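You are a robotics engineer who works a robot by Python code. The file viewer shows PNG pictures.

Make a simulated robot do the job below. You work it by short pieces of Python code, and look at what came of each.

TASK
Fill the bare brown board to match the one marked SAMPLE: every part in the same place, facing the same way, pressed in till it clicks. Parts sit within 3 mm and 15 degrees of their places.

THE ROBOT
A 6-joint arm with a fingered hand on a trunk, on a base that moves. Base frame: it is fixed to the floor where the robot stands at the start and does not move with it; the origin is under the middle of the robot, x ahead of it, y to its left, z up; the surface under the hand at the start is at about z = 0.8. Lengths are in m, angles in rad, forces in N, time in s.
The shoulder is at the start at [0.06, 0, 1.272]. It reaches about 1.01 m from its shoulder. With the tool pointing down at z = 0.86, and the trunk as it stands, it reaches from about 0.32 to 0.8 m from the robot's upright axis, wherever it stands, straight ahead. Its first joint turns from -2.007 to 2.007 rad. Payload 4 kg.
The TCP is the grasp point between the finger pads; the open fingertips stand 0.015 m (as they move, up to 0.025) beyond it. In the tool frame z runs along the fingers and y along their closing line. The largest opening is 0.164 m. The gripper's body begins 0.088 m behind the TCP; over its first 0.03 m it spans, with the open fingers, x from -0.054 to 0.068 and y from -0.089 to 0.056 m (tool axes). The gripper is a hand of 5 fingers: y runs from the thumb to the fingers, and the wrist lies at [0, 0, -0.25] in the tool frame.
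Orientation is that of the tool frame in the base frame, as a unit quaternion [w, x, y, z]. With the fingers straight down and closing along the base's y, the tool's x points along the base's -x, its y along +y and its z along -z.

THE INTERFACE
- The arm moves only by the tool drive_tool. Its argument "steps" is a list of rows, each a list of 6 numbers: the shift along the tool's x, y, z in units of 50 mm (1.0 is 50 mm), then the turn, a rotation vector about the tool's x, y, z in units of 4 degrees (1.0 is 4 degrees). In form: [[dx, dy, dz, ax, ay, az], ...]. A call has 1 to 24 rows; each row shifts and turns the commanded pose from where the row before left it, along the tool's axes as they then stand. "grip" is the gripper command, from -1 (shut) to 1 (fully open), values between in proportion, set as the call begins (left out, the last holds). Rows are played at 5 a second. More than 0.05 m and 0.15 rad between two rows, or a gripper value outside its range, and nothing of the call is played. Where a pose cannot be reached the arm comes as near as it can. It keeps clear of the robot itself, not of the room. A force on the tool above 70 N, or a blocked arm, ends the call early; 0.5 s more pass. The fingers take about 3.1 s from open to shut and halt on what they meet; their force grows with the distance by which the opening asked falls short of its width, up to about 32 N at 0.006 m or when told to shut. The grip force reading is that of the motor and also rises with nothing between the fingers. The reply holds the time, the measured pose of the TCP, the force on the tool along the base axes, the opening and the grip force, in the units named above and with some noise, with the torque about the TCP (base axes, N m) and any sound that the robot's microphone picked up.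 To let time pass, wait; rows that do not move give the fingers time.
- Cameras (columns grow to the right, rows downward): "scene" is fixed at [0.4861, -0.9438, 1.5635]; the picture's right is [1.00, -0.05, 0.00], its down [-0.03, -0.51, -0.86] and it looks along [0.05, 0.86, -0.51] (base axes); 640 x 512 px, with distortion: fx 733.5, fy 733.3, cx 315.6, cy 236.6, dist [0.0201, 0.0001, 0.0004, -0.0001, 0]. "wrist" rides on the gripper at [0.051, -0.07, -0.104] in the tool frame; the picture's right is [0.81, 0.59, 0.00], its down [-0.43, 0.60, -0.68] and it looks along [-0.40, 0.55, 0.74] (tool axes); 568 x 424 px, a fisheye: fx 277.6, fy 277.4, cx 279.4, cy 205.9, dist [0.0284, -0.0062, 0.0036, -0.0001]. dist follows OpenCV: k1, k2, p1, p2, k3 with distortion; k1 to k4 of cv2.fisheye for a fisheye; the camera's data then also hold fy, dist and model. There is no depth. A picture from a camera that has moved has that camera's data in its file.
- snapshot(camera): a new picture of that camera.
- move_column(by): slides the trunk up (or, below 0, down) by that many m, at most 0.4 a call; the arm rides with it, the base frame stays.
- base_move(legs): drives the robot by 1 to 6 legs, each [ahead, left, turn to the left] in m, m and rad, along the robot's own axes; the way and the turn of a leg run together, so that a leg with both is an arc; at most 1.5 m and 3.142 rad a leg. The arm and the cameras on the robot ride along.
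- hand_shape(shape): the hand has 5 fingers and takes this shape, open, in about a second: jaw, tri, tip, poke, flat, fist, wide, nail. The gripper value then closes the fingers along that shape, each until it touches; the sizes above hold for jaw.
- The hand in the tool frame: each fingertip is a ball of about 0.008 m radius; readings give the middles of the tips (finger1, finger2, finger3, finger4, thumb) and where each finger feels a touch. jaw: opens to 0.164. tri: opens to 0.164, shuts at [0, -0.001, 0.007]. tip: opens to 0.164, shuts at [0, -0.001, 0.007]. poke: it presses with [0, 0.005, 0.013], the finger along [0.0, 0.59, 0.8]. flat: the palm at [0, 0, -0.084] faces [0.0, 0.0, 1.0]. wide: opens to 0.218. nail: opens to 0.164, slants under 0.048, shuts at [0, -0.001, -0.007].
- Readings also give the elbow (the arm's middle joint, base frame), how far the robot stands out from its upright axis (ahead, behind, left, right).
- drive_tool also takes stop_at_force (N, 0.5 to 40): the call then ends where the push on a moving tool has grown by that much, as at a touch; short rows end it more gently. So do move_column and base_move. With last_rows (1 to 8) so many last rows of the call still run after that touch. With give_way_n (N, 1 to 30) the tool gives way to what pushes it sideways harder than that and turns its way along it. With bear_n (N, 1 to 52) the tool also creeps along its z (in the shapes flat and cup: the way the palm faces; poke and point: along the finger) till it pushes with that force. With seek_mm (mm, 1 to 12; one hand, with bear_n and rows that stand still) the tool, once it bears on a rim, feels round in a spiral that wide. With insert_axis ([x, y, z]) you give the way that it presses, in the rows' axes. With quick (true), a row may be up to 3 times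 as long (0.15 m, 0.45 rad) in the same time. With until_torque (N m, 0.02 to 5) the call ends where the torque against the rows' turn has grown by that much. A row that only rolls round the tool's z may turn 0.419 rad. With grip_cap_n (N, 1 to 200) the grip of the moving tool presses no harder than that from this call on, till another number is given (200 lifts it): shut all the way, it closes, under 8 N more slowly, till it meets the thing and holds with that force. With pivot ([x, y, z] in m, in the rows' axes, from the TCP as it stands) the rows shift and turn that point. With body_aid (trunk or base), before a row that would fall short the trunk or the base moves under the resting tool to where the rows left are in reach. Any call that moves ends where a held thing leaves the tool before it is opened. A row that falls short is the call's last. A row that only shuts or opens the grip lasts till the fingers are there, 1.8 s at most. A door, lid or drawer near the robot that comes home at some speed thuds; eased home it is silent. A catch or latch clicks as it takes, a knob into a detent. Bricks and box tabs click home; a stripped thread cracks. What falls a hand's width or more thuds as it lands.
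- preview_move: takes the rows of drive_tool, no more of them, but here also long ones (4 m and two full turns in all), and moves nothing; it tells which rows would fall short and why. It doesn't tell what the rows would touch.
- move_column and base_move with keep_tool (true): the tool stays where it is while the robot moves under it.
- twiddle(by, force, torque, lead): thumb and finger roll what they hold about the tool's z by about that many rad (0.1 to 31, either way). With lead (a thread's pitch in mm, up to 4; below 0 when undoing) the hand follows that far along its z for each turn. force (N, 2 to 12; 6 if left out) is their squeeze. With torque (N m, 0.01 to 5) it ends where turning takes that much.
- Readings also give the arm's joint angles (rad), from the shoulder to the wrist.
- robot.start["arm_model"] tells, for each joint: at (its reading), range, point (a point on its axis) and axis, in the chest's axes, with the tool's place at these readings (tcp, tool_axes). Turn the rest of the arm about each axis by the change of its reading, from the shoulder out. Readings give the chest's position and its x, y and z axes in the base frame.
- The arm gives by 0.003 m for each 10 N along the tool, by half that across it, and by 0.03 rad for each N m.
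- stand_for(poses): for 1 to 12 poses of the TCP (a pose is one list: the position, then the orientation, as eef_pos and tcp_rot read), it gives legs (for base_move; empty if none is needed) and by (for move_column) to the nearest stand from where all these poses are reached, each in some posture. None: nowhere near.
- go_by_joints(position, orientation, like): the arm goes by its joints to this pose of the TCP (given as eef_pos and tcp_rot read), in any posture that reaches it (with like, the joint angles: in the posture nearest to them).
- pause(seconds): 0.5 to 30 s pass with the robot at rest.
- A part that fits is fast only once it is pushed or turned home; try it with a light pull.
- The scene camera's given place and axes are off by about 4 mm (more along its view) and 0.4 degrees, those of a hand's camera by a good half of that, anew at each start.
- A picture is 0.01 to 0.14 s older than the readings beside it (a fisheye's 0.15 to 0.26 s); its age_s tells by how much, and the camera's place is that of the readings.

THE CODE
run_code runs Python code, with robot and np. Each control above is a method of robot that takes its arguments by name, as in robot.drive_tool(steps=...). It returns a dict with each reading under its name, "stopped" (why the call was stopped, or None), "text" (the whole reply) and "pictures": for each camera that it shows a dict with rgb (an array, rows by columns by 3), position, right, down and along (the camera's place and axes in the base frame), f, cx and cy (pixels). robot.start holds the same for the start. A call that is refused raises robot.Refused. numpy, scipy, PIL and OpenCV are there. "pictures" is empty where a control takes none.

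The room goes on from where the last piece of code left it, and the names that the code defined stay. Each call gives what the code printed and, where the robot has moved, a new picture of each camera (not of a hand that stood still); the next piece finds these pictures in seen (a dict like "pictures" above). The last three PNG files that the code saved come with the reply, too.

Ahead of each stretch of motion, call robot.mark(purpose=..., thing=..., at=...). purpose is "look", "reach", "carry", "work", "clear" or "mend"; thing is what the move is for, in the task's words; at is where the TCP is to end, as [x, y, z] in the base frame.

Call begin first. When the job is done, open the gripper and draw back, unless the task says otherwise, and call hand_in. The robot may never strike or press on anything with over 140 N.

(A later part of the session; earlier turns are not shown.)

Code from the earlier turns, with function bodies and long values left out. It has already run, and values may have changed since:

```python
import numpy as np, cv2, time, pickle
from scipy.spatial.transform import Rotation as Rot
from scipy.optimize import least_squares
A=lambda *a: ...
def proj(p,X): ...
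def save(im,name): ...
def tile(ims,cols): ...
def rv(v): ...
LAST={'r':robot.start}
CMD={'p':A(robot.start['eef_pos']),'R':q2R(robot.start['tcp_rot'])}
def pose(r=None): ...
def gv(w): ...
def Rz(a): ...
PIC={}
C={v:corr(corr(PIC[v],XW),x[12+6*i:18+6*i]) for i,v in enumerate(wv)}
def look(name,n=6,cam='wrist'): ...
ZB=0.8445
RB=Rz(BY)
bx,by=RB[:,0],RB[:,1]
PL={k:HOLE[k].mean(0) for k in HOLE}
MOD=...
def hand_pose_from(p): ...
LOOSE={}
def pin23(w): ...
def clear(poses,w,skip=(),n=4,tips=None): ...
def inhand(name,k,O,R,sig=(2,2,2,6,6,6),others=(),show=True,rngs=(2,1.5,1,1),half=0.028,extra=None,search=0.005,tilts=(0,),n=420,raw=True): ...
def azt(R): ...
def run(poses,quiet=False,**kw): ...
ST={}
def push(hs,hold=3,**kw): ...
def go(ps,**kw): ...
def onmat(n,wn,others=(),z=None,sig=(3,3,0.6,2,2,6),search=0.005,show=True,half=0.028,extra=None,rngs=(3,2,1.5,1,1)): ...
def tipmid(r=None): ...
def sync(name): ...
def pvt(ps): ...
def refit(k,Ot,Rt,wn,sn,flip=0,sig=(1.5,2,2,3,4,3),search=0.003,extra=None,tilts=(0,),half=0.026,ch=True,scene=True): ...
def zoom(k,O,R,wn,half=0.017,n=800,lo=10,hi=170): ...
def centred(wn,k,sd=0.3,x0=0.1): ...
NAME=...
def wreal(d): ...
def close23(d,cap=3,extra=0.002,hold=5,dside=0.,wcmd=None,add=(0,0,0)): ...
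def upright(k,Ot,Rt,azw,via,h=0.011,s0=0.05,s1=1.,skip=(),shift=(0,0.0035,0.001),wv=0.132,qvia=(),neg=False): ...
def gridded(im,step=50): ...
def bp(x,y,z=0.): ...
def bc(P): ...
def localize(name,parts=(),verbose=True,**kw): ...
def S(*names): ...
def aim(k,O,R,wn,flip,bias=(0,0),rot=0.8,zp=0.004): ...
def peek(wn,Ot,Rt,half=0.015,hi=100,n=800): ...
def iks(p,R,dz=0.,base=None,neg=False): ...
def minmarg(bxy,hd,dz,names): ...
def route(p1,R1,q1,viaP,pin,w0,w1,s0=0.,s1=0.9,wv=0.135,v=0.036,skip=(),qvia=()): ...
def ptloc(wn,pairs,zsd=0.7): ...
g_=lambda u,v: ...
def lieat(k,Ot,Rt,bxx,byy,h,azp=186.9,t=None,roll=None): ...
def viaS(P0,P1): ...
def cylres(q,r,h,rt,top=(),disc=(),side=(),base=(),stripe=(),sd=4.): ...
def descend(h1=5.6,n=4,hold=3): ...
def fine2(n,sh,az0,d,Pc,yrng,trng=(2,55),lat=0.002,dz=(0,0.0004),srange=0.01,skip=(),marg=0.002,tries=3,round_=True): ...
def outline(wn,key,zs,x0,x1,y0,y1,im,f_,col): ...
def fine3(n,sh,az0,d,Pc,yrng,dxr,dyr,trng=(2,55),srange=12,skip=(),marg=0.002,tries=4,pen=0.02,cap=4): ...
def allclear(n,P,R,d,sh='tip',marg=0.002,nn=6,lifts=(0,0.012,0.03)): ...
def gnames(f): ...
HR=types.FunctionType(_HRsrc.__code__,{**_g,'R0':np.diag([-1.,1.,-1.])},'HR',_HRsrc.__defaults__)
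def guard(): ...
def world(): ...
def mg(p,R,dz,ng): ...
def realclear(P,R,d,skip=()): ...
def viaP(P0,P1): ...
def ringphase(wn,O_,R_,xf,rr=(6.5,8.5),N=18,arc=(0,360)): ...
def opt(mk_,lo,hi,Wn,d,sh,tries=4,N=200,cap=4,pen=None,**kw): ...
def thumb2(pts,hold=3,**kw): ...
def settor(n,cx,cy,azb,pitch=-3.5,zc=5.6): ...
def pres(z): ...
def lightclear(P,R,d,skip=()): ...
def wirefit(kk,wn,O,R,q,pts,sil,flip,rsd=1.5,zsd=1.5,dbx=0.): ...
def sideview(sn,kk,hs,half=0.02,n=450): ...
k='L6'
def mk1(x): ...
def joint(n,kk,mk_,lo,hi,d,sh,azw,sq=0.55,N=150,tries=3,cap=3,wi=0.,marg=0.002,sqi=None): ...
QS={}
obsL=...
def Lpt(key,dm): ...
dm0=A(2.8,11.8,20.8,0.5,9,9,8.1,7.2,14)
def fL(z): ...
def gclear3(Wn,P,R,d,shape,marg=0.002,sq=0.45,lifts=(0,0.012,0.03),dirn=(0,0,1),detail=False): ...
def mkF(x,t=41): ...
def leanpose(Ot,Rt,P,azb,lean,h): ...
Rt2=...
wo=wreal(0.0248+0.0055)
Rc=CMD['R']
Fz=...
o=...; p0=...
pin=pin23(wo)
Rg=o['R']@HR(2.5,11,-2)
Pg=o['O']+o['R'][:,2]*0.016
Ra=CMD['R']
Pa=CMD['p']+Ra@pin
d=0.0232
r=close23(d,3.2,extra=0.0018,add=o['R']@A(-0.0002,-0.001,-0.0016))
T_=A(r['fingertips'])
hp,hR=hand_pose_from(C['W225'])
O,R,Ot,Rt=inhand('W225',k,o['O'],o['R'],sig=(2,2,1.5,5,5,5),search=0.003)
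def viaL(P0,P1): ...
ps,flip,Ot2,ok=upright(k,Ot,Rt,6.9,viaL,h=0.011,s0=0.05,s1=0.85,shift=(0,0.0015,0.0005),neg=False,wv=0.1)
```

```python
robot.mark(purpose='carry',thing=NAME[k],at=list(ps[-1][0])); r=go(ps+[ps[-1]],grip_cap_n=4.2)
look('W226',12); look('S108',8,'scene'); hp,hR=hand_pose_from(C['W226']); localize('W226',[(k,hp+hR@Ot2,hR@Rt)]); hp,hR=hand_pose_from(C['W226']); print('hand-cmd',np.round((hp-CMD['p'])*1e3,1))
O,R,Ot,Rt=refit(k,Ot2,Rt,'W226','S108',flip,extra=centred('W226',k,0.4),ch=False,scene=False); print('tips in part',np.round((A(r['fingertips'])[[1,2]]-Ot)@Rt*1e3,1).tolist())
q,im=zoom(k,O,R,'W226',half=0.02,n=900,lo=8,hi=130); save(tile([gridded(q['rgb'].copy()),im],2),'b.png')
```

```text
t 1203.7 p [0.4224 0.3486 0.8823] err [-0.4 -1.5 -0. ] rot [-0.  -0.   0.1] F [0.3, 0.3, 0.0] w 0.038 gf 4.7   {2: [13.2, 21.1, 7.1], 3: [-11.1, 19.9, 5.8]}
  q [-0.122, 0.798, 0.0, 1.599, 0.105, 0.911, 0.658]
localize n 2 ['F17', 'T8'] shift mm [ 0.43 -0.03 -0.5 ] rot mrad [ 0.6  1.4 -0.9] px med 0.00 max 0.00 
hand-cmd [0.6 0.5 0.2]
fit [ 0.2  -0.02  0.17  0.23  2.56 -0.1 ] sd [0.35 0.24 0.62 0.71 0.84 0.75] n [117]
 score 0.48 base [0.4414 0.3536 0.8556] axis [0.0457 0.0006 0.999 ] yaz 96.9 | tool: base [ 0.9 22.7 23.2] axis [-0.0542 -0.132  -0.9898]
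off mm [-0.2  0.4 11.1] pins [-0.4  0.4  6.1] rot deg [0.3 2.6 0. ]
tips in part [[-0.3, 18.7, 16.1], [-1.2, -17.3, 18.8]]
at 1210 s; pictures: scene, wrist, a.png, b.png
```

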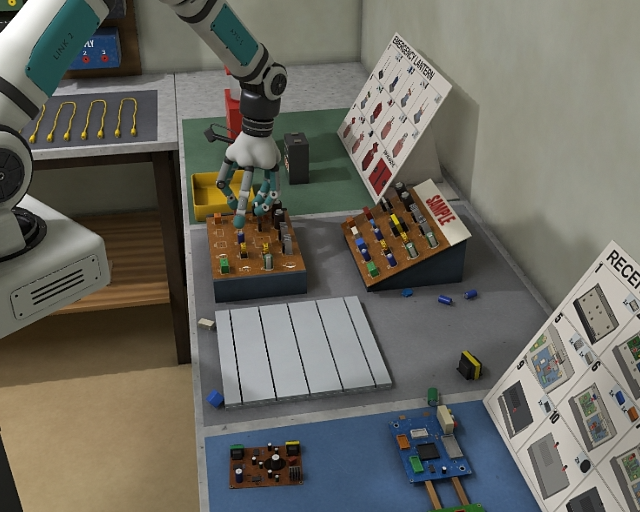

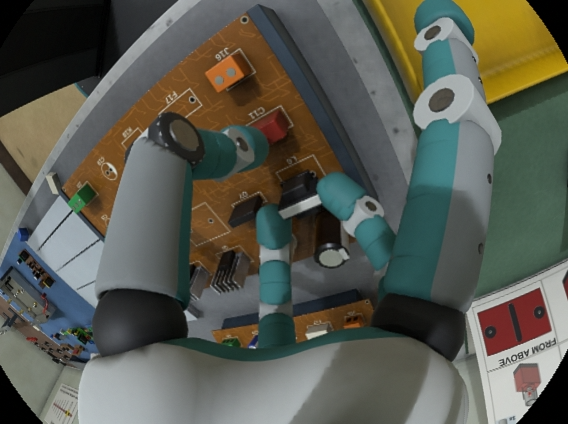

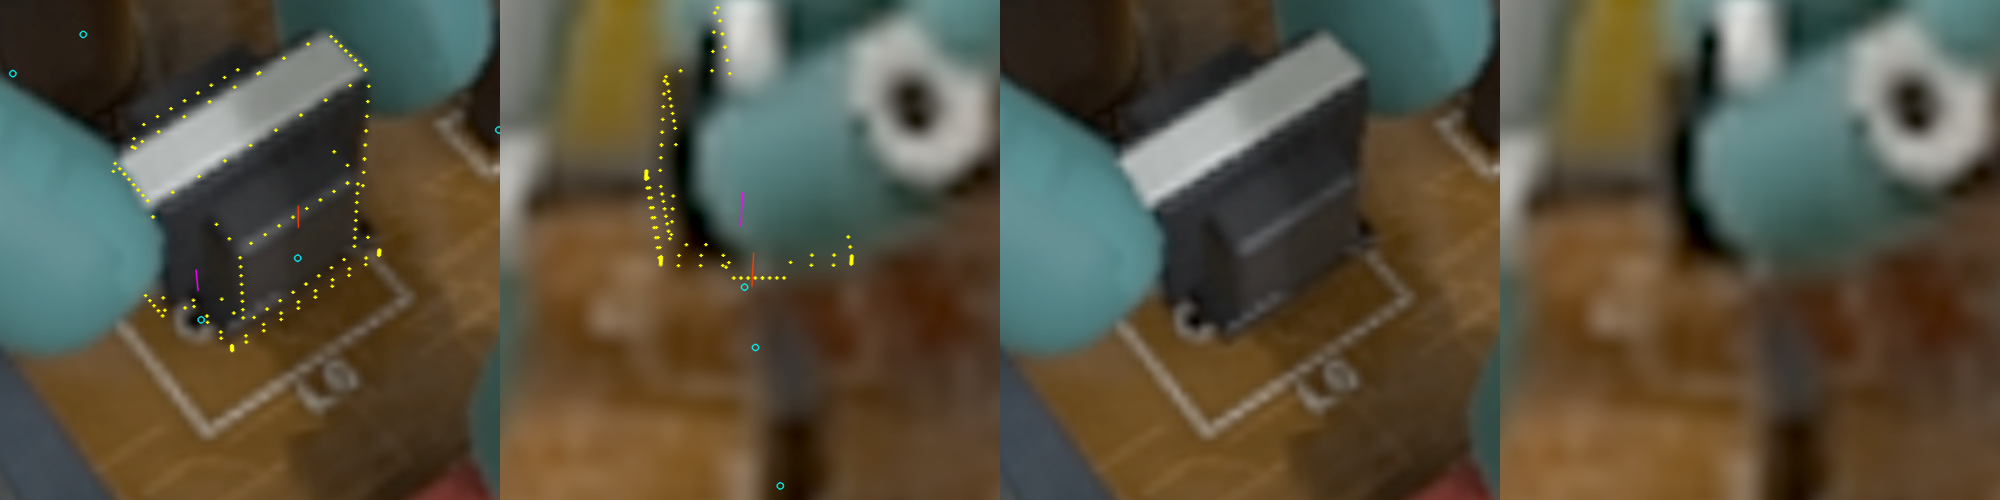

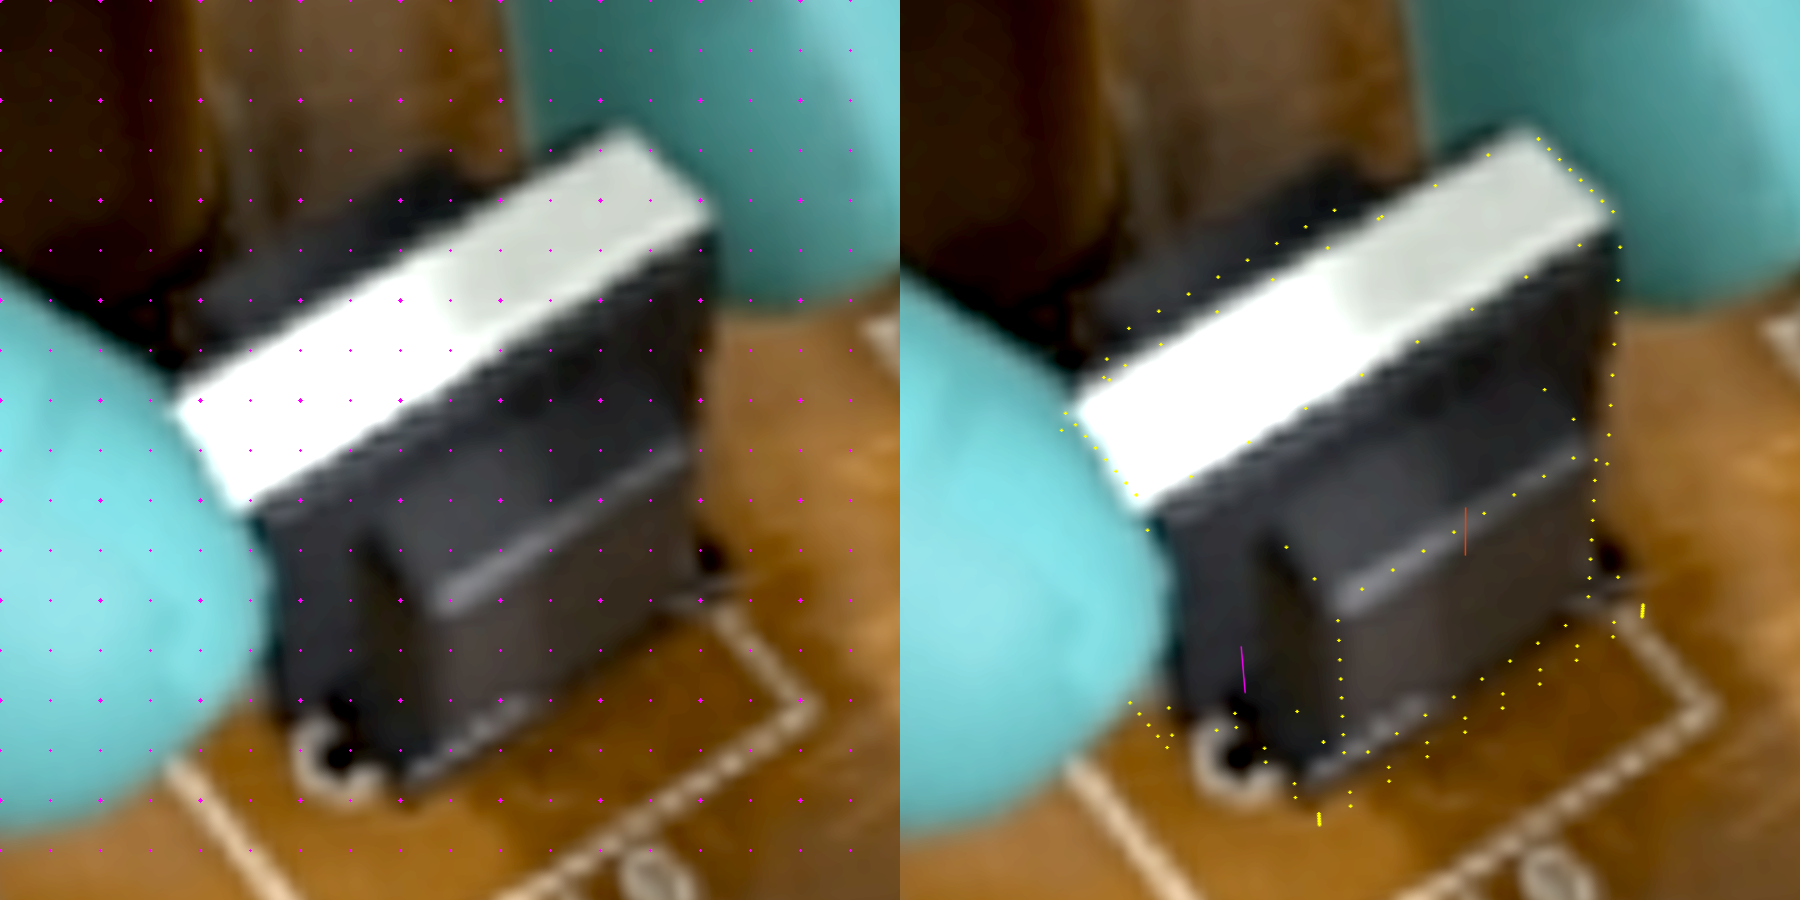

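```python
guard(); QS['W226']=q
obsL['W215']+=[((1,-1,'b'),(322,117))]; obsL['W210']+=[((1,1,'b'),(222,130)),((1,-1,'b'),(447,142))]; obsL['W184']+=[((1,-1,'b'),(505,210))]
ob2=[((1,-1,'t'),(624,126)),((-1,-1,'t'),(714,211)),((1,1,'t'),(172,408)),((-1,1,'t'),(238,516)),((-1,1,'b'),(434,606)),((-1,-1,'b'),(692,452)),((1,-1,'b'),(443,156)),((1,1,'b'),(188,300)),((-1,1,'f'),(402,808)),((-1,-1,'f'),(737,592)),((-1,1,'tb'),(275,725))]
Ou,Ru=bp(113.2,32.6,4.2),Rz(az_0:=33.8+6.9); hp,hR=hand_pose_from(C['W226']); cf=centred('W226',k,0.4)
def fL2(z):
    R_=rv(np.radians(z[3:6]))@Ru; O_=Ou+z[:3]/1e3; out=[]
    for i,wn in enumerate(obsL):
        sh_=z[15+3*(i-1):18+3*(i-1)]/1e3 if i else 0
        out+=list((proj(QS[wn],A([O_+R_@Lpt(a,z[6:15])+sh_ for a,_ in obsL[wn]]))-A([u for _,u in obsL[wn]])).ravel()/5)
    R2_=rv(RB@np.radians(z[24:27]))@R; O2_=O+RB@z[21:24]/1e3
    out+=list((proj(q,A([O2_+R2_@Lpt(a,z[6:15]) for a,_ in ob2]))-A([u for _,u in ob2])).ravel()/5)
    return np.r_[out,z[15:18]/0.5,z[18:21]/1.2,(z[6:15]-dm0)/3,z[2]/0.7,z[3:5]/1.5,z[23]/1.0,cf(O2_,R2_)]
so=least_squares(fL2,np.r_[np.zeros(6),dm0,np.zeros(12)]); sd=np.sqrt(np.diag(np.linalg.inv(so.jac.T@so.jac))); print(np.round(so.x,2)); print(np.round(sd,2)); print(np.round(so.fun[:74].reshape(-1,2)*5).tolist())
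dmL=so.x[6:15]; R2_=rv(RB@np.radians(so.x[24:27]))@R; O2_=O+RB@so.x[21:24]/1e3
print('off',np.round(RB.T@(O2_-PL[k])*1e3,2),'pins',np.round(RB.T@(O2_-R2_[:,2]*0.004-PL[k])*1e3,2),'rot',np.round(np.degrees(Rot.from_matrix(RB.T@R2_).as_rotvec()),1))
Hh=PL[k]+by*MOD[k]['pitch']/2e3; print('hole model',proj(q,Hh[None]),'seen (339,757)')
def onplane(q,u,z):
    so_=least_squares(lambda x:proj(q,bp(x[0],x[1],z)[None])[0]-A(u),[0,92]); return so_.x
print('hole',onplane(q,(339,757),45.5),bc(Hh),'silk',onplane(q,(812,712),45.5))
```

```text
[ 0.42  0.88  0.4   0.24 -1.21 -0.18  2.98 12.25 19.91 -0.36 10.35  9.38  9.29  6.83 14.96  0.42 -0.17  0.54 -0.47  0.63  0.34  2.2  -0.99 -0.34 -3.06 -5.75
 -0.48]
[0.3  0.2  0.54 0.69 0.57 0.44 0.08 0.09 0.35 0.56 0.25 0.11 0.1  0.08 0.34 0.27 0.33 0.41 0.26 0.69 0.8  0.4  0.28 0.62 0.61 0.85 0.46]
[[-4.0, -3.0], [2.0, -0.0], [-2.0, 6.0], [-10.0, 6.0], [10.0, -11.0], [5.0, 1.0], [-2.0, -2.0], [5.0, 4.0], [3.0, 0.0], [-7.0, -1.0], [-7.0, -4.0], [-11.0, -9.0], [2.0, -1.0], [11.0, 4.0], [-6.0, 2.0], [5.0, 5.0], [3.0, 2.0], [4.0, -3.0], [-3.0, 0.0], [4.0, -2.0], [-0.0, 3.0], [7.0, 9.0], [-2.0, -2.0], [-4.0, -2.0], [-4.0, -3.0], [0.0, 1.0], [4.0, 0.0], [-2.0, 7.0], [-13.0, 2.0], [1.0, -4.0], [4.0, 3.0], [4.0, -9.0], [1.0, -2.0], [4.0, 5.0], [7.0, -1.0], [-1.0, -1.0], [-10.0, -0.0]]
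off [ 2.04 -0.6  10.72] pins [ 2.26 -0.79  6.73] rot [-2.8 -3.1 -0.5]
hole model [[351.1207 756.3565]] seen (339,757)
hole [ 0.2718 98.9565] [-0.  98.5 45.5] silk [-11.3766  78.7534]
at 1210 s; pictures: none, as the robot has not moved
```

```python
guard()
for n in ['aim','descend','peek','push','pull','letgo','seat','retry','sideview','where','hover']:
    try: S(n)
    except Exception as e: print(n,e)
print(MOD['L6']); print(MOD['T8'])
```

```text
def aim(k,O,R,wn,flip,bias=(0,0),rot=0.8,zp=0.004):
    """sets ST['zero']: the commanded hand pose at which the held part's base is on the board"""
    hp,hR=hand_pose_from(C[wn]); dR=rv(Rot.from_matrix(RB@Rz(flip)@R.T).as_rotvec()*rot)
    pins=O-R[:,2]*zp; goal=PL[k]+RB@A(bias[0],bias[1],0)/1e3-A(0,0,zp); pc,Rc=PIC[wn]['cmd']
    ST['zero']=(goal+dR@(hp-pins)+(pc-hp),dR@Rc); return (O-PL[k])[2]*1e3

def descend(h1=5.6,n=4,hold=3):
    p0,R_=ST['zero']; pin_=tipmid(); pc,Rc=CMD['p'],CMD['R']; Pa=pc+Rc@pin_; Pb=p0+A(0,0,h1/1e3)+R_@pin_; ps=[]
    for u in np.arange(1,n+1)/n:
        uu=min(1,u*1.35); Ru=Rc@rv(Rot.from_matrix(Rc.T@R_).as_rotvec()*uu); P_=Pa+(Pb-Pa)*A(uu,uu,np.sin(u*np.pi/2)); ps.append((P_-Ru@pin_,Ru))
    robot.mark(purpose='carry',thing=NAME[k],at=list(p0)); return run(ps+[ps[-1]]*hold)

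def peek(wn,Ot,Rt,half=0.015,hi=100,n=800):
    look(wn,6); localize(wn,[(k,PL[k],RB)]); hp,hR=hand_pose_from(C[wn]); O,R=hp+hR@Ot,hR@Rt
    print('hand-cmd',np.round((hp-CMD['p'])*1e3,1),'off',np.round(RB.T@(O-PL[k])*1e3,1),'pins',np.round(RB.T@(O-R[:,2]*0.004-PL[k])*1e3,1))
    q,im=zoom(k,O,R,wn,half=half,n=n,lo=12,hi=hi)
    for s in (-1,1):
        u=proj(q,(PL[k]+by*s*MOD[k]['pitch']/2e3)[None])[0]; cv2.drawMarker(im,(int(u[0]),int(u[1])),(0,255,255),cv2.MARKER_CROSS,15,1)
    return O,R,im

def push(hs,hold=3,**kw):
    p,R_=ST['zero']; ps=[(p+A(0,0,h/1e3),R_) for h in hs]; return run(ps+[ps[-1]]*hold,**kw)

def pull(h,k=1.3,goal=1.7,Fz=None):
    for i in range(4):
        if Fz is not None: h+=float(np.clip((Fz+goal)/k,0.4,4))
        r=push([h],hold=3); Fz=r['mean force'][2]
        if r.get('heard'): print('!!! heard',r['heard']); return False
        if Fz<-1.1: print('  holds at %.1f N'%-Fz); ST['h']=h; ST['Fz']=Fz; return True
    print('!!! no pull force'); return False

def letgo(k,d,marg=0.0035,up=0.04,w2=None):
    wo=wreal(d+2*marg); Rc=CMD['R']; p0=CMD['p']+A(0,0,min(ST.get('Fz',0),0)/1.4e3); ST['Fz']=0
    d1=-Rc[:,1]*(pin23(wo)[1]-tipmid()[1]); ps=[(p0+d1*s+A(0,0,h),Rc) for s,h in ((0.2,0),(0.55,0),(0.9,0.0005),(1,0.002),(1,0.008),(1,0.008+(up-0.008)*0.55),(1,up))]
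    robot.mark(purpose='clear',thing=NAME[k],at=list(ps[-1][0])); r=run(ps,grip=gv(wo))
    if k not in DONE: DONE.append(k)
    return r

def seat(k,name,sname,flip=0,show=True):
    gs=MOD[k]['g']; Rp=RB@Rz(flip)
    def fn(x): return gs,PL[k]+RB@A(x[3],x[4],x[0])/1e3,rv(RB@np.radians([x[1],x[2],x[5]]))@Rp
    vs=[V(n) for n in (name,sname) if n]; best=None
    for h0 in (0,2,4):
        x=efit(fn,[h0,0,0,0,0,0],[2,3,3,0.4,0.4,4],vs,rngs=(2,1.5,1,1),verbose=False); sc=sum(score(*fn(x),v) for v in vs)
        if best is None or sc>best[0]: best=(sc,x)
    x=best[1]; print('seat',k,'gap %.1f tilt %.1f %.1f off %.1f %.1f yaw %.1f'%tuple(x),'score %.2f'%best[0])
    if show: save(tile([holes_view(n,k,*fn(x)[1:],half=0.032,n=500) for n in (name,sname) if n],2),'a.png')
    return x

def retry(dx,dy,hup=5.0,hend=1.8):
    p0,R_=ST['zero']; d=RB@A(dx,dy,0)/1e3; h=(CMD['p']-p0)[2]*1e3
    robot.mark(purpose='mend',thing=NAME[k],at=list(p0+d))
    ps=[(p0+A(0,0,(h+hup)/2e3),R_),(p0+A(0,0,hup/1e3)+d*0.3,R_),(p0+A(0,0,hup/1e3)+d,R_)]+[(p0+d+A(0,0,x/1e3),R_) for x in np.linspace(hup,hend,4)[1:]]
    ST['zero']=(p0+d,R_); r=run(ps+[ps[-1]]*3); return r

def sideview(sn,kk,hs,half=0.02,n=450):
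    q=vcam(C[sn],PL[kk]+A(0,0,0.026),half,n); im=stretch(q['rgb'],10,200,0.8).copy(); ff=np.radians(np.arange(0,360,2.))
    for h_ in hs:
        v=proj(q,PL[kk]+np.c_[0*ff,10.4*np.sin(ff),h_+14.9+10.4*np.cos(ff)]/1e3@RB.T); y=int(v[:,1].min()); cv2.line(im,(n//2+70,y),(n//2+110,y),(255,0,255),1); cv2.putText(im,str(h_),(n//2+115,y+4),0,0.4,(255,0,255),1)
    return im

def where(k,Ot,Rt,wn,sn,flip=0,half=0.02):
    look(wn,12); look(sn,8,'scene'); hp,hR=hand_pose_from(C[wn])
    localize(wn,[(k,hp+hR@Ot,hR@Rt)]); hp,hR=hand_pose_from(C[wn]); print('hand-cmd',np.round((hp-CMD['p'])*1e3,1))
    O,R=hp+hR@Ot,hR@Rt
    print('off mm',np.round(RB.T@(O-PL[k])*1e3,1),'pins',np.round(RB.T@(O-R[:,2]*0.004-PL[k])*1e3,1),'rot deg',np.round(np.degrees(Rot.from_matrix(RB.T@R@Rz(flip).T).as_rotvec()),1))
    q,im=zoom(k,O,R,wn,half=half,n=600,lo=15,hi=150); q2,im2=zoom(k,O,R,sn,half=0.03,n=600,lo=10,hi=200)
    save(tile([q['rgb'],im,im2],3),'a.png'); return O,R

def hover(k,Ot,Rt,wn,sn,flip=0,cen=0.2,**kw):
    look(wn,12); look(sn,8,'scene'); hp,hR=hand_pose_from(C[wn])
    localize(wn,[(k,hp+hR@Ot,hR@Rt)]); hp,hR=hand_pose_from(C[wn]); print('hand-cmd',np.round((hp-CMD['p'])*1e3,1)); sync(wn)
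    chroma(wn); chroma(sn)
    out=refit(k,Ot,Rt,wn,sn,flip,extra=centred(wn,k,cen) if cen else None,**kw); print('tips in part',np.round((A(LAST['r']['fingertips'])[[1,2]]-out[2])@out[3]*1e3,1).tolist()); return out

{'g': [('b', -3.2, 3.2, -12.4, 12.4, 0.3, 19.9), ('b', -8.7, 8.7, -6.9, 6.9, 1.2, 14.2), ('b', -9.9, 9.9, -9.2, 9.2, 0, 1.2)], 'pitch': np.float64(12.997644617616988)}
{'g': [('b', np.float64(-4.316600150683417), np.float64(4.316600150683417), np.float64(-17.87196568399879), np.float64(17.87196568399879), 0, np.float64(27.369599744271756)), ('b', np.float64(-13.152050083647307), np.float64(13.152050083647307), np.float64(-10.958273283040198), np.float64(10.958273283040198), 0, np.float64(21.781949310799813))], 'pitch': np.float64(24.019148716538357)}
at 1210 s; pictures: none, as the robot has not moved
```

```python
guard()
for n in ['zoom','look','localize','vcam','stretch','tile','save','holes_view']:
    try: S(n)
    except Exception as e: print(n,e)
MOD['L6']['g']=[('b',-3.0,3.0,-12.25,12.25,0.3,19.9),('b',-9.3,9.3,-6.8,6.8,1.2,15.0),('b',-10.35,10.35,-9.4,9.4,0,1.2)]
q,im=zoom(k,O2_,R2_,'W226',half=0.025,n=800,lo=12,hi=150)
q2,im2=zoom(k,O2_,R2_,'S108',half=0.03,n=800,lo=10,hi=200)
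q3,im3=zoom(k,O,R,'W226',half=0.025,n=800,lo=12,hi=150)
q4,im4=zoom(k,O,R,'S108',half=0.03,n=800,lo=10,hi=200)
save(tile([im,im2,im3,im4],2),'a.png')
```

```text
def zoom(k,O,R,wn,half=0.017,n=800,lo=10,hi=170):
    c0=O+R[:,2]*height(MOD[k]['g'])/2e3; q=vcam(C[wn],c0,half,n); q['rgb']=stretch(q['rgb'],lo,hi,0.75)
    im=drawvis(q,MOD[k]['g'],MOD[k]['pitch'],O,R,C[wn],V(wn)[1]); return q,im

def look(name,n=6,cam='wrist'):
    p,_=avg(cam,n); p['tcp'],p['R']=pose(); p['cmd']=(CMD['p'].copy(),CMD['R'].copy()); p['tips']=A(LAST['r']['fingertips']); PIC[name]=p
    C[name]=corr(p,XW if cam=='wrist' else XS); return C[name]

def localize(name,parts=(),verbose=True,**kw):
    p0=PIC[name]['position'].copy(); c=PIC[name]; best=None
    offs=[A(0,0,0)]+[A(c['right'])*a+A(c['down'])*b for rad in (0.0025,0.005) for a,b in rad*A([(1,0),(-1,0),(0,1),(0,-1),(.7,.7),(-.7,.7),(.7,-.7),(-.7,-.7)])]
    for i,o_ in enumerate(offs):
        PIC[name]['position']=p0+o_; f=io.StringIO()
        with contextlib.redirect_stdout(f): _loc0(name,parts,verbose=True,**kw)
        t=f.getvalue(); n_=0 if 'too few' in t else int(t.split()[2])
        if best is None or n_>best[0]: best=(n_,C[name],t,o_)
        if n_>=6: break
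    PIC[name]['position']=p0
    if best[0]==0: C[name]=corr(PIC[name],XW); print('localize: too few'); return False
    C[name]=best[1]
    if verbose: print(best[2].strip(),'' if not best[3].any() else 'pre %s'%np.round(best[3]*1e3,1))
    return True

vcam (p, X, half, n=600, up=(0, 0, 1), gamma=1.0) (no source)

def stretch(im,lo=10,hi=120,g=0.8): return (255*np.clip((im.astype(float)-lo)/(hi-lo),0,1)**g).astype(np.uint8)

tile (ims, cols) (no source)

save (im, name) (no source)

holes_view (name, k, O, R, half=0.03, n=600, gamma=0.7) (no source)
at 1210 s; pictures: a.png
```

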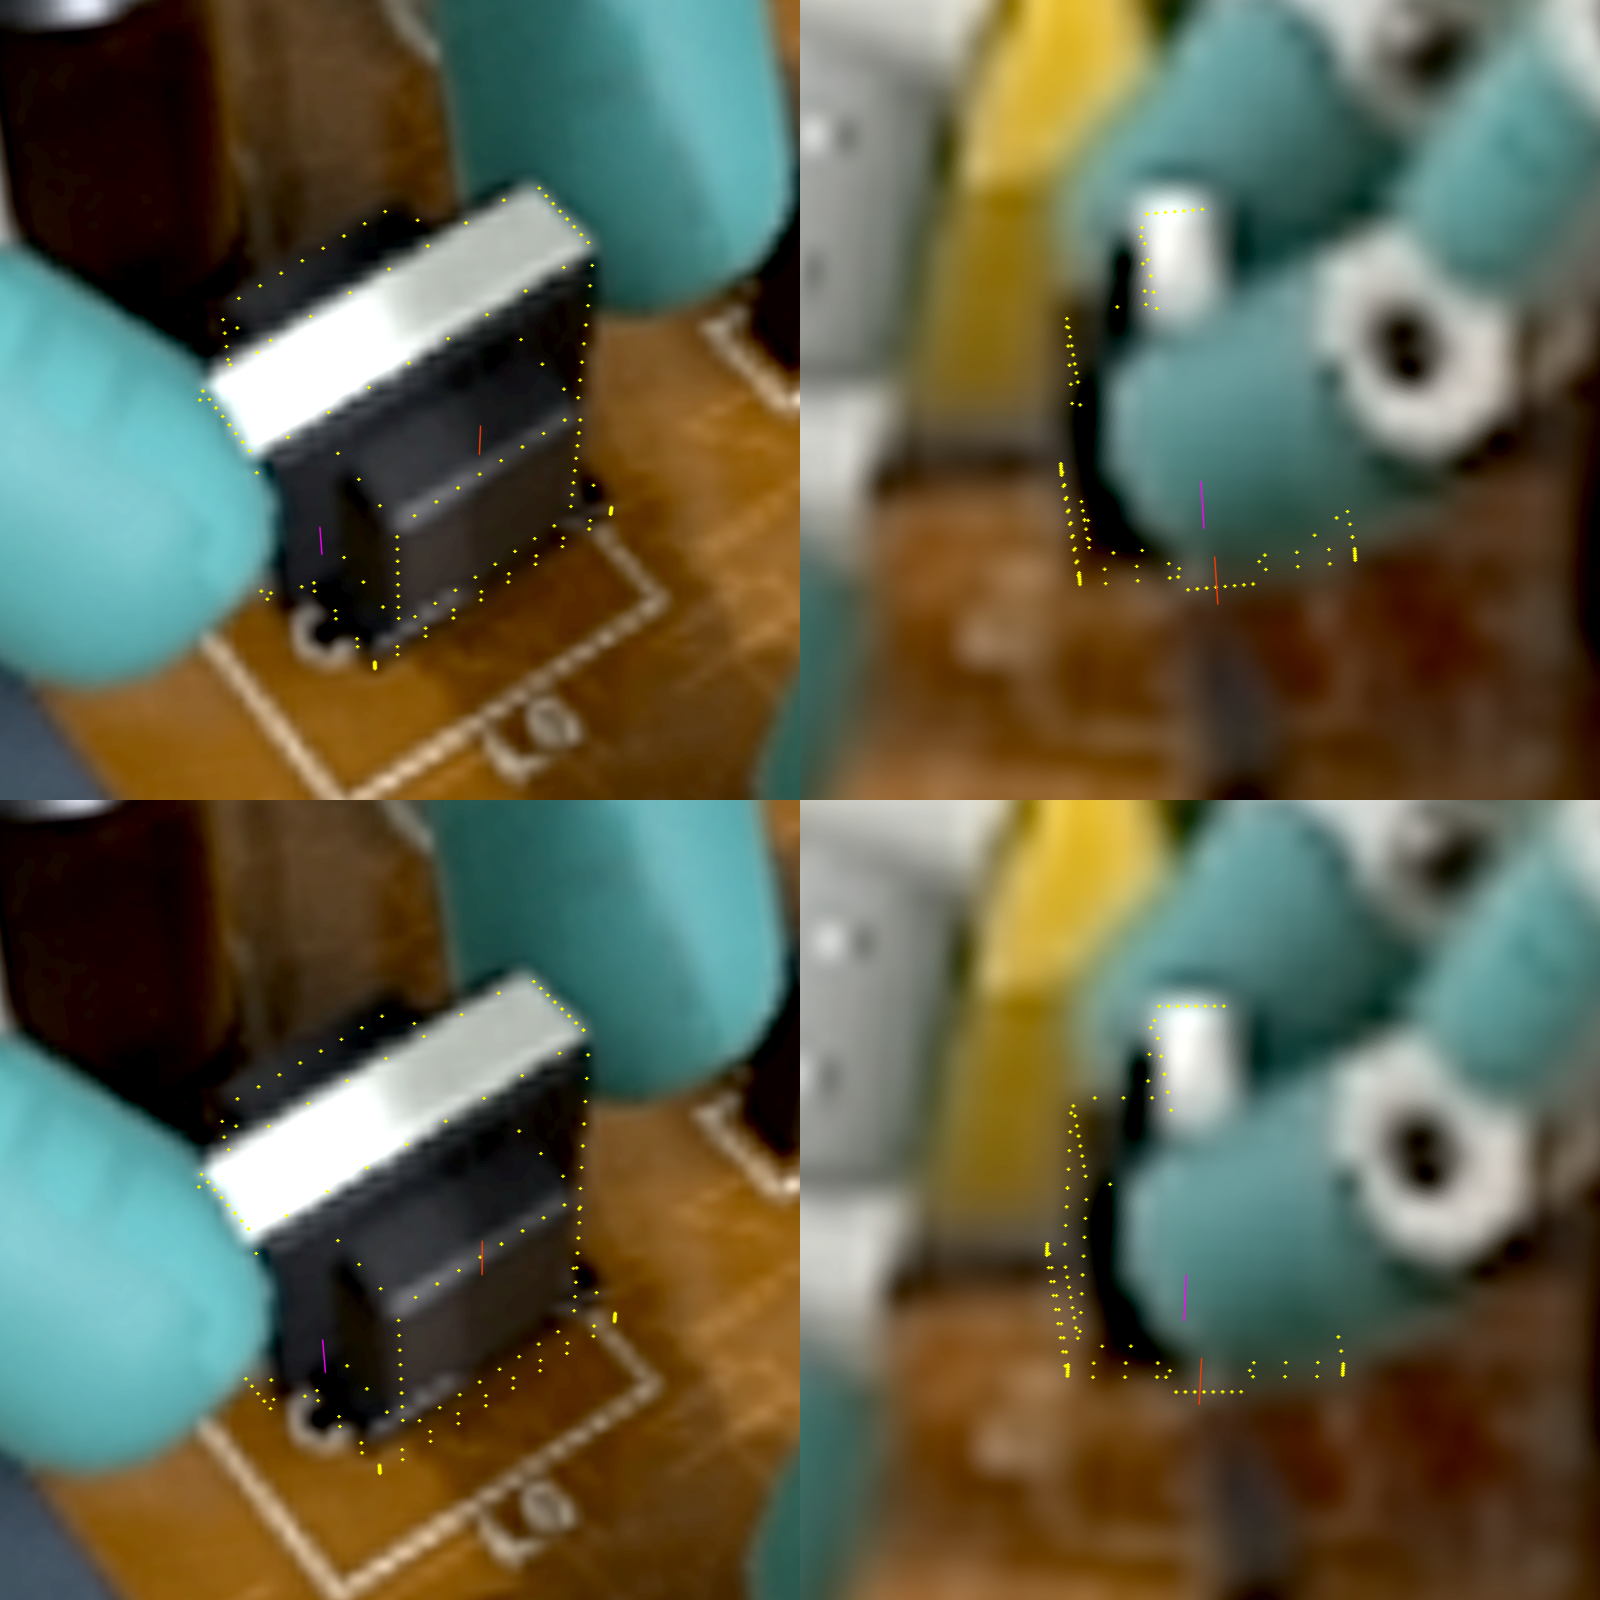

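```python
guard()
hp,hR=hand_pose_from(C['W226']); Ot=hR.T@(O2_-hp); Rt=hR.T@R2_
print(aim(k,O2_,R2_,'W226',0,bias=(0.27,0.46),rot=0.8))
p0,R_=ST['zero']; print('shift',np.round(RB.T@(p0-CMD['p'])*1e3,1), 'turn',np.round(np.degrees(RB.T@Rot.from_matrix(R_@CMD['R'].T).as_rotvec()),1))
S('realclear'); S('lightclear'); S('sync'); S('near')
```

```text
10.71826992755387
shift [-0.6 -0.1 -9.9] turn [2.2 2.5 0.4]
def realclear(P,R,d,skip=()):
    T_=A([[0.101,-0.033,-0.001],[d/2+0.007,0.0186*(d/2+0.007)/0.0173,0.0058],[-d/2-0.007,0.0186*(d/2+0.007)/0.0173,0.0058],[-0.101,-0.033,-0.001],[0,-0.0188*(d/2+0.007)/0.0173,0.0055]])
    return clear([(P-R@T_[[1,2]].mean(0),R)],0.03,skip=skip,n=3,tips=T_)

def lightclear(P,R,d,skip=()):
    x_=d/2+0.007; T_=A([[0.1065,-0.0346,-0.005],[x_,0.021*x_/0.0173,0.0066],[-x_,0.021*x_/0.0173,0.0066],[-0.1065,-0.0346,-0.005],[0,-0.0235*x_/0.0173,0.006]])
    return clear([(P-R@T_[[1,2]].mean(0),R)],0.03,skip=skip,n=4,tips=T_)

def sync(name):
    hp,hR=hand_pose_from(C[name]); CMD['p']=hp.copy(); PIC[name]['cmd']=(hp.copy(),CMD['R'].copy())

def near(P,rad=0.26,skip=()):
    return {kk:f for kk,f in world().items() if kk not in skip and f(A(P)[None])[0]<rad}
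at 1210 s; pictures: none, as the robot has not moved
```

```python
guard()
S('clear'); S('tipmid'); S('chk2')
p0,R_=ST['zero']; hoff=hp-PIC['W226']['cmd'][0]; print('hand-cmd',np.round(hoff*1e3,1))
T_=(A(LAST['r']['fingertips'])-pose()[0])@pose()[1]; print(np.round(T_*1e3,1))
for h in (6,3,0):
    print(h,clear([(p0+hoff+A(0,0,h/1e3),R_)],0.03,skip=('L6',),n=6,tips=T_))
```

```text
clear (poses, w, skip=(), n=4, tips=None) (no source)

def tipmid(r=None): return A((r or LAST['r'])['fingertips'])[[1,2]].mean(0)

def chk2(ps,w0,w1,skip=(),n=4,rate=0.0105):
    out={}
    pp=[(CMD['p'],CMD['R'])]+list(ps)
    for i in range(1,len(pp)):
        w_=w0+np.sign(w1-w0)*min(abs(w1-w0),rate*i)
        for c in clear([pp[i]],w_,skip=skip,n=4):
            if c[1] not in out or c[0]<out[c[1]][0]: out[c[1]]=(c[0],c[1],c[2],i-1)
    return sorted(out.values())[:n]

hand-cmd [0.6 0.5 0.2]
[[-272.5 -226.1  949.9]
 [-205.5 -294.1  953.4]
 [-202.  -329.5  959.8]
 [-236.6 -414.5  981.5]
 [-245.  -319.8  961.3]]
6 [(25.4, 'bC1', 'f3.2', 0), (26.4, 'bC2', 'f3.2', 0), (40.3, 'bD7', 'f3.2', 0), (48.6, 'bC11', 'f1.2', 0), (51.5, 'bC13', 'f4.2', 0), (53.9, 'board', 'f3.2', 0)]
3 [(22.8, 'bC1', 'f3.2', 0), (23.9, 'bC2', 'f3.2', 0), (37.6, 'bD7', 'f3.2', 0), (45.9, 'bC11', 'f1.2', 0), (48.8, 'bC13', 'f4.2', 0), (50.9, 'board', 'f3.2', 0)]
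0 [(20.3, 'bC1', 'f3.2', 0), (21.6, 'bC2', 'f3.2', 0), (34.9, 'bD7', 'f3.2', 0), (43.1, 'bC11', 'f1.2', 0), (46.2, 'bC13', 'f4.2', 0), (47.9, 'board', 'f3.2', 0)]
at 1210 s; pictures: none, as the robot has not moved
```

```python
guard()
T_=A(LAST['r']['fingertips']); print(np.round(T_*1e3,1))
for h in (6,3,0):
    print(h,clear([(p0+hoff+A(0,0,h/1e3),R_)],0.03,skip=('L6',),n=6,tips=T_))
print(LAST['r']['text'][:1200])
```

```text
[[ 97.5 -32.5   0.9]
 [ 18.7  21.3   6.2]
 [-17.3  18.1   5.9]
 [-96.8 -32.3   1.1]
 [ -0.2 -22.6   4.8]]
6 [(7.2, 'bC11', 'th.n', 0), (8.4, 'bD7', 'f3.0', 0), (8.5, 'bC2', 'f3.1', 0), (12.7, 'bC13', 'f4.0', 0), (13.0, 'bC1', 'f3.1', 0), (14.4, 'board', 'f2.n', 0)]
3 [(4.2, 'bC11', 'th.n', 0), (6.0, 'bC2', 'f3.1', 0), (6.9, 'bD7', 'f3.0', 0), (9.9, 'bC13', 'f4.0', 0), (11.4, 'board', 'f2.n', 0), (11.7, 'bC1', 'f3.1', 0)]
0 [(1.2, 'bC11', 'th.n', 0), (3.7, 'bC2', 'f3.1', 0), (5.8, 'bD7', 'f3.0', 0), (7.1, 'bC13', 'f4.0', 0), (8.4, 'board', 'f2.n', 0), (10.8, 'bC1', 'f3.1', 0)]
t: 1203.7
eef_pos: [0.4224, 0.3486, 0.8823]
tcp_rot: [-0.038, 0.638, 0.765, -0.083]
wrist_force: [0.3, 0.3, 0.0]
moment: [-0.02, 0.01, 0.01]
width: 0.038
grasp_force: 4.7
shape: tip
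fingertips: [[0.0975, -0.0325, 0.0009], [0.0187, 0.0213, 0.0062], [-0.0173, 0.0181, 0.0059], [-0.0968, -0.0323, 0.0011], [-0.0002, -0.0226, 0.0048]]
touch: [-, [0.0132, 0.0211, 0.0071], [-0.0111, 0.0199, 0.0058], -, -]
joint angles: [-0.122, 0.798, 0.0, 1.599, 0.105, 0.911, 0.658]
elbow: [0.2786, 0.1266, 1.4015]
joints allow a turn about the tool's z of: [2.269, -3.665]
trunk travel left (down, up): [-0.708, 0.282]
robot x, y, heading: [0.0627, -0.1355, 0.787]
stands out: [0.691, 0.337, 0.308, 0.308]
chest position: [0.0618, -0.1347, 1.1801]
chest axes: [[0.707, 0.7072, -0.0019], [-0.7072, 0.707, -0.0011], [0.0005, 0.0022, 1.0]]
at 1210 s; pictures: none, as the robot has not moved
```

```python
guard()
r=descend(5.6)
O,R,im=peek('W227',Ot,Rt,half=0.022,hi=150)
look('S109',8,'scene'); q2,im2=zoom(k,O,R,'S109',half=0.03,n=800,lo=10,hi=200)
print(np.round(np.degrees(Rot.from_matrix(RB.T@R).as_rotvec()),1))
save(tile([im,im2],2),'a.png')
```

```text
t 1212.0 p [0.4216 0.3477 0.8789] err [-0.7 -2.2  0.9] rot [-0.3 -0.   0.1] F [0.14, -0.14, 0.0] w 0.038 gf 4.0   {2: [12.5, 20.1, 6.6], 3: [-10.9, 19.5, 6.5]}
localize n 3 ['C19', 'F17', 'T8'] shift mm [ 1.14  1.22 -0.49] rot mrad [-3.4 -0.2 -0.9] px med 0.02 max 0.02 
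hand-cmd [-0.3  0.3 -0.5] off [-0.6  0.1  4.9] pins [-0.6  0.1  0.9]
[-1.  -0.8 -0.1]
at 1217 s; pictures: scene, wrist, a.png
```

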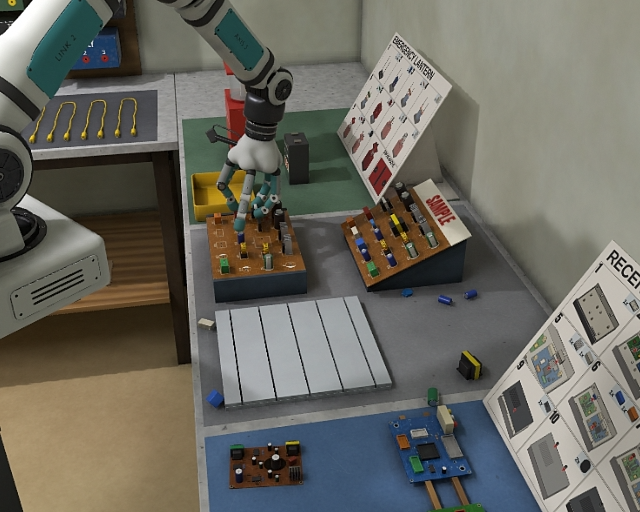

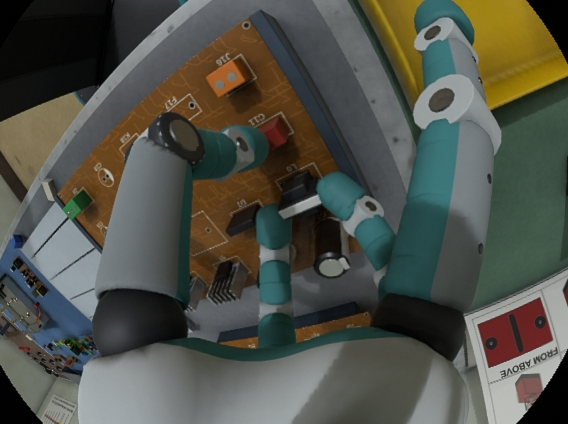

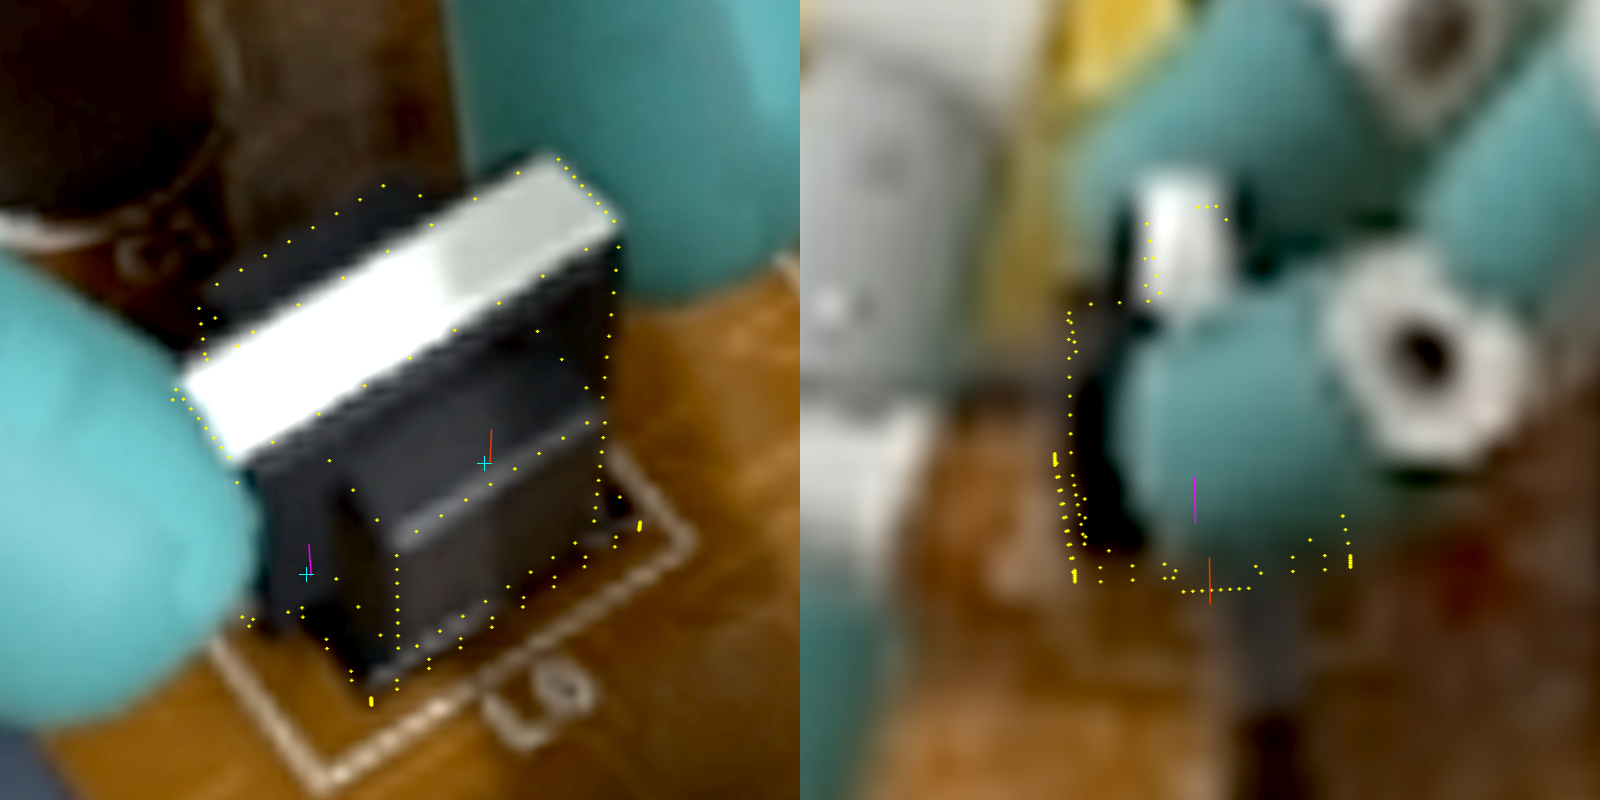

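```python
guard()
q,_=zoom(k,O,R,'W227',half=0.022,n=800,lo=12,hi=150)
def backp(q,uv,z):
    uv=A(uv,dtype=float) if False else np.array(uv,float)
    d=A(q['along'])[None]+(uv[:,0:1]-q['cx'])/q['f']*A(q['right'])[None]+(uv[:,1:2]-q['cy'])/q['f']*A(q['down'])[None]
    t=(z-q['position'][2])/d[:,2]; return A(q['position'])+d*t[:,None]
Pq=backp(q,[(325,783),(692,540),(215,645),(615,452),(440,708)],PL[k][2])
print(np.round((Pq-PL[k])@RB*1e3,2))
q0,_=zoom(k,O2_,R2_,'W226',half=0.025,n=800,lo=12,hi=150)
Pq=backp(q0,[(345,803),(663,600),(208,640),(600,533),(326,634)],PL[k][2])
print(np.round((Pq-PL[k])@RB*1e3,2))
# part corners on their heights
for uv,h in (((553,155),19.9),((620,218),19.9),((236,462),19.9),((183,383),19.9),((400,548),15),((598,425),15),((366,692),0.6),((633,517),0.6)):
    Pq=backp(q,[uv],O[2]+h/1e3); print(uv,h,np.round((Pq-PL[k])@RB*1e3,2))
```

```text
[[-11.56  13.2    0.  ]
 [-11.38 -13.4    0.  ]
 [ -0.72  13.44   0.  ]
 [ -3.94 -13.39   0.  ]
 [-11.56   5.18   0.  ]]
[[-10.82  13.21   0.  ]
 [-11.2  -13.24   0.  ]
 [  4.52  13.76   0.  ]
 [ -4.45 -13.08   0.  ]
 [  0.2    7.01   0.  ]]
(553, 155) 19.9 [[  2.03 -11.81  24.85]]
(620, 218) 19.9 [[ -3.32 -12.22  24.85]]
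(236, 462) 19.9 [[-3.91 12.68 24.85]]
(183, 383) 19.9 [[ 1.54 12.28 24.85]]
(400, 548) 15 [[-10.55   7.28  19.95]]
(598, 425) 15 [[-10.62  -5.49  19.95]]
(366, 692) 0.6 [[-10.48   9.54   5.55]]
(633, 517) 0.6 [[-10.33  -9.31   5.55]]
at 1217 s; pictures: none, as the robot has not moved
```

```python
guard()
p0,R_=ST['zero']; ST['zero']=(p0+RB@A(0.15,-0.1,0)/1e3,R_)
robot.mark(purpose='carry',thing=NAME[k],at=list(ST['zero'][0]))
r=push([5.2,4.4,3.4,2.2]); print(r['mean force'],r.get('heard'))
```

```text
restored ['uv']
t 1218.7 p [0.4223 0.3495 0.8743] err [-0.1 -0.3 -0.3] rot [-0.3 -0.2  0.1] F [0.22, -0.1, 1.12] w 0.0377 gf 4.5   {2: [12.4, 20.0, 5.4], 3: [-12.3, 20.0, 6.0]}
[0.22, -0.1, 1.12] None
at 1219 s; pictures: scene, wrist
```

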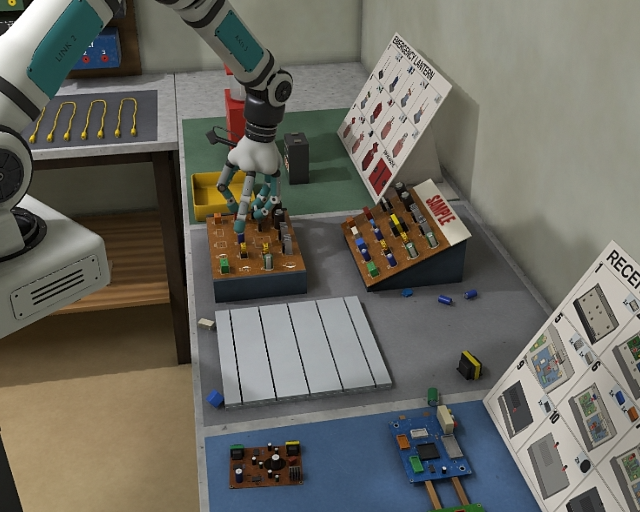

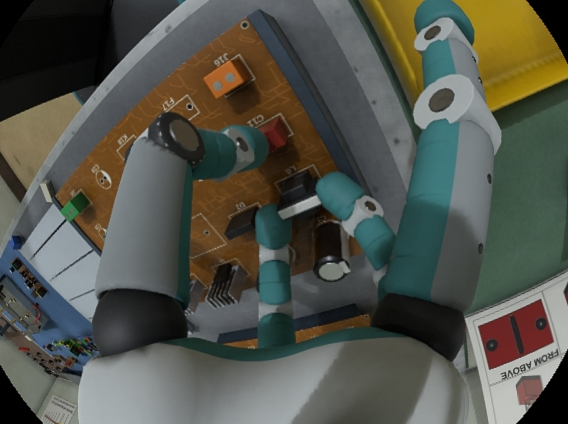

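```python
guard()
O,R,im=peek('W228',Ot,Rt,half=0.022,hi=150)
look('S110',8,'scene'); q2,im2=zoom(k,O,R,'S110',half=0.03,n=800,lo=10,hi=200)
print(np.round(np.degrees(Rot.from_matrix(RB.T@R).as_rotvec()),1))
save(tile([im,im2],2),'a.png')
```

```text
localize n 3 ['C19', 'F17', 'T8'] shift mm [ 1.39  0.42 -0.42] rot mrad [-3.7 -2.3 -1.5] px med 0.02 max 0.02 
hand-cmd [-0.5  0.4 -0.5] off [-0.7  0.1  1.6] pins [-0.6  0.  -2.4]
[-1.1 -0.8 -0.1]
at 1226 s; pictures: a.png
```

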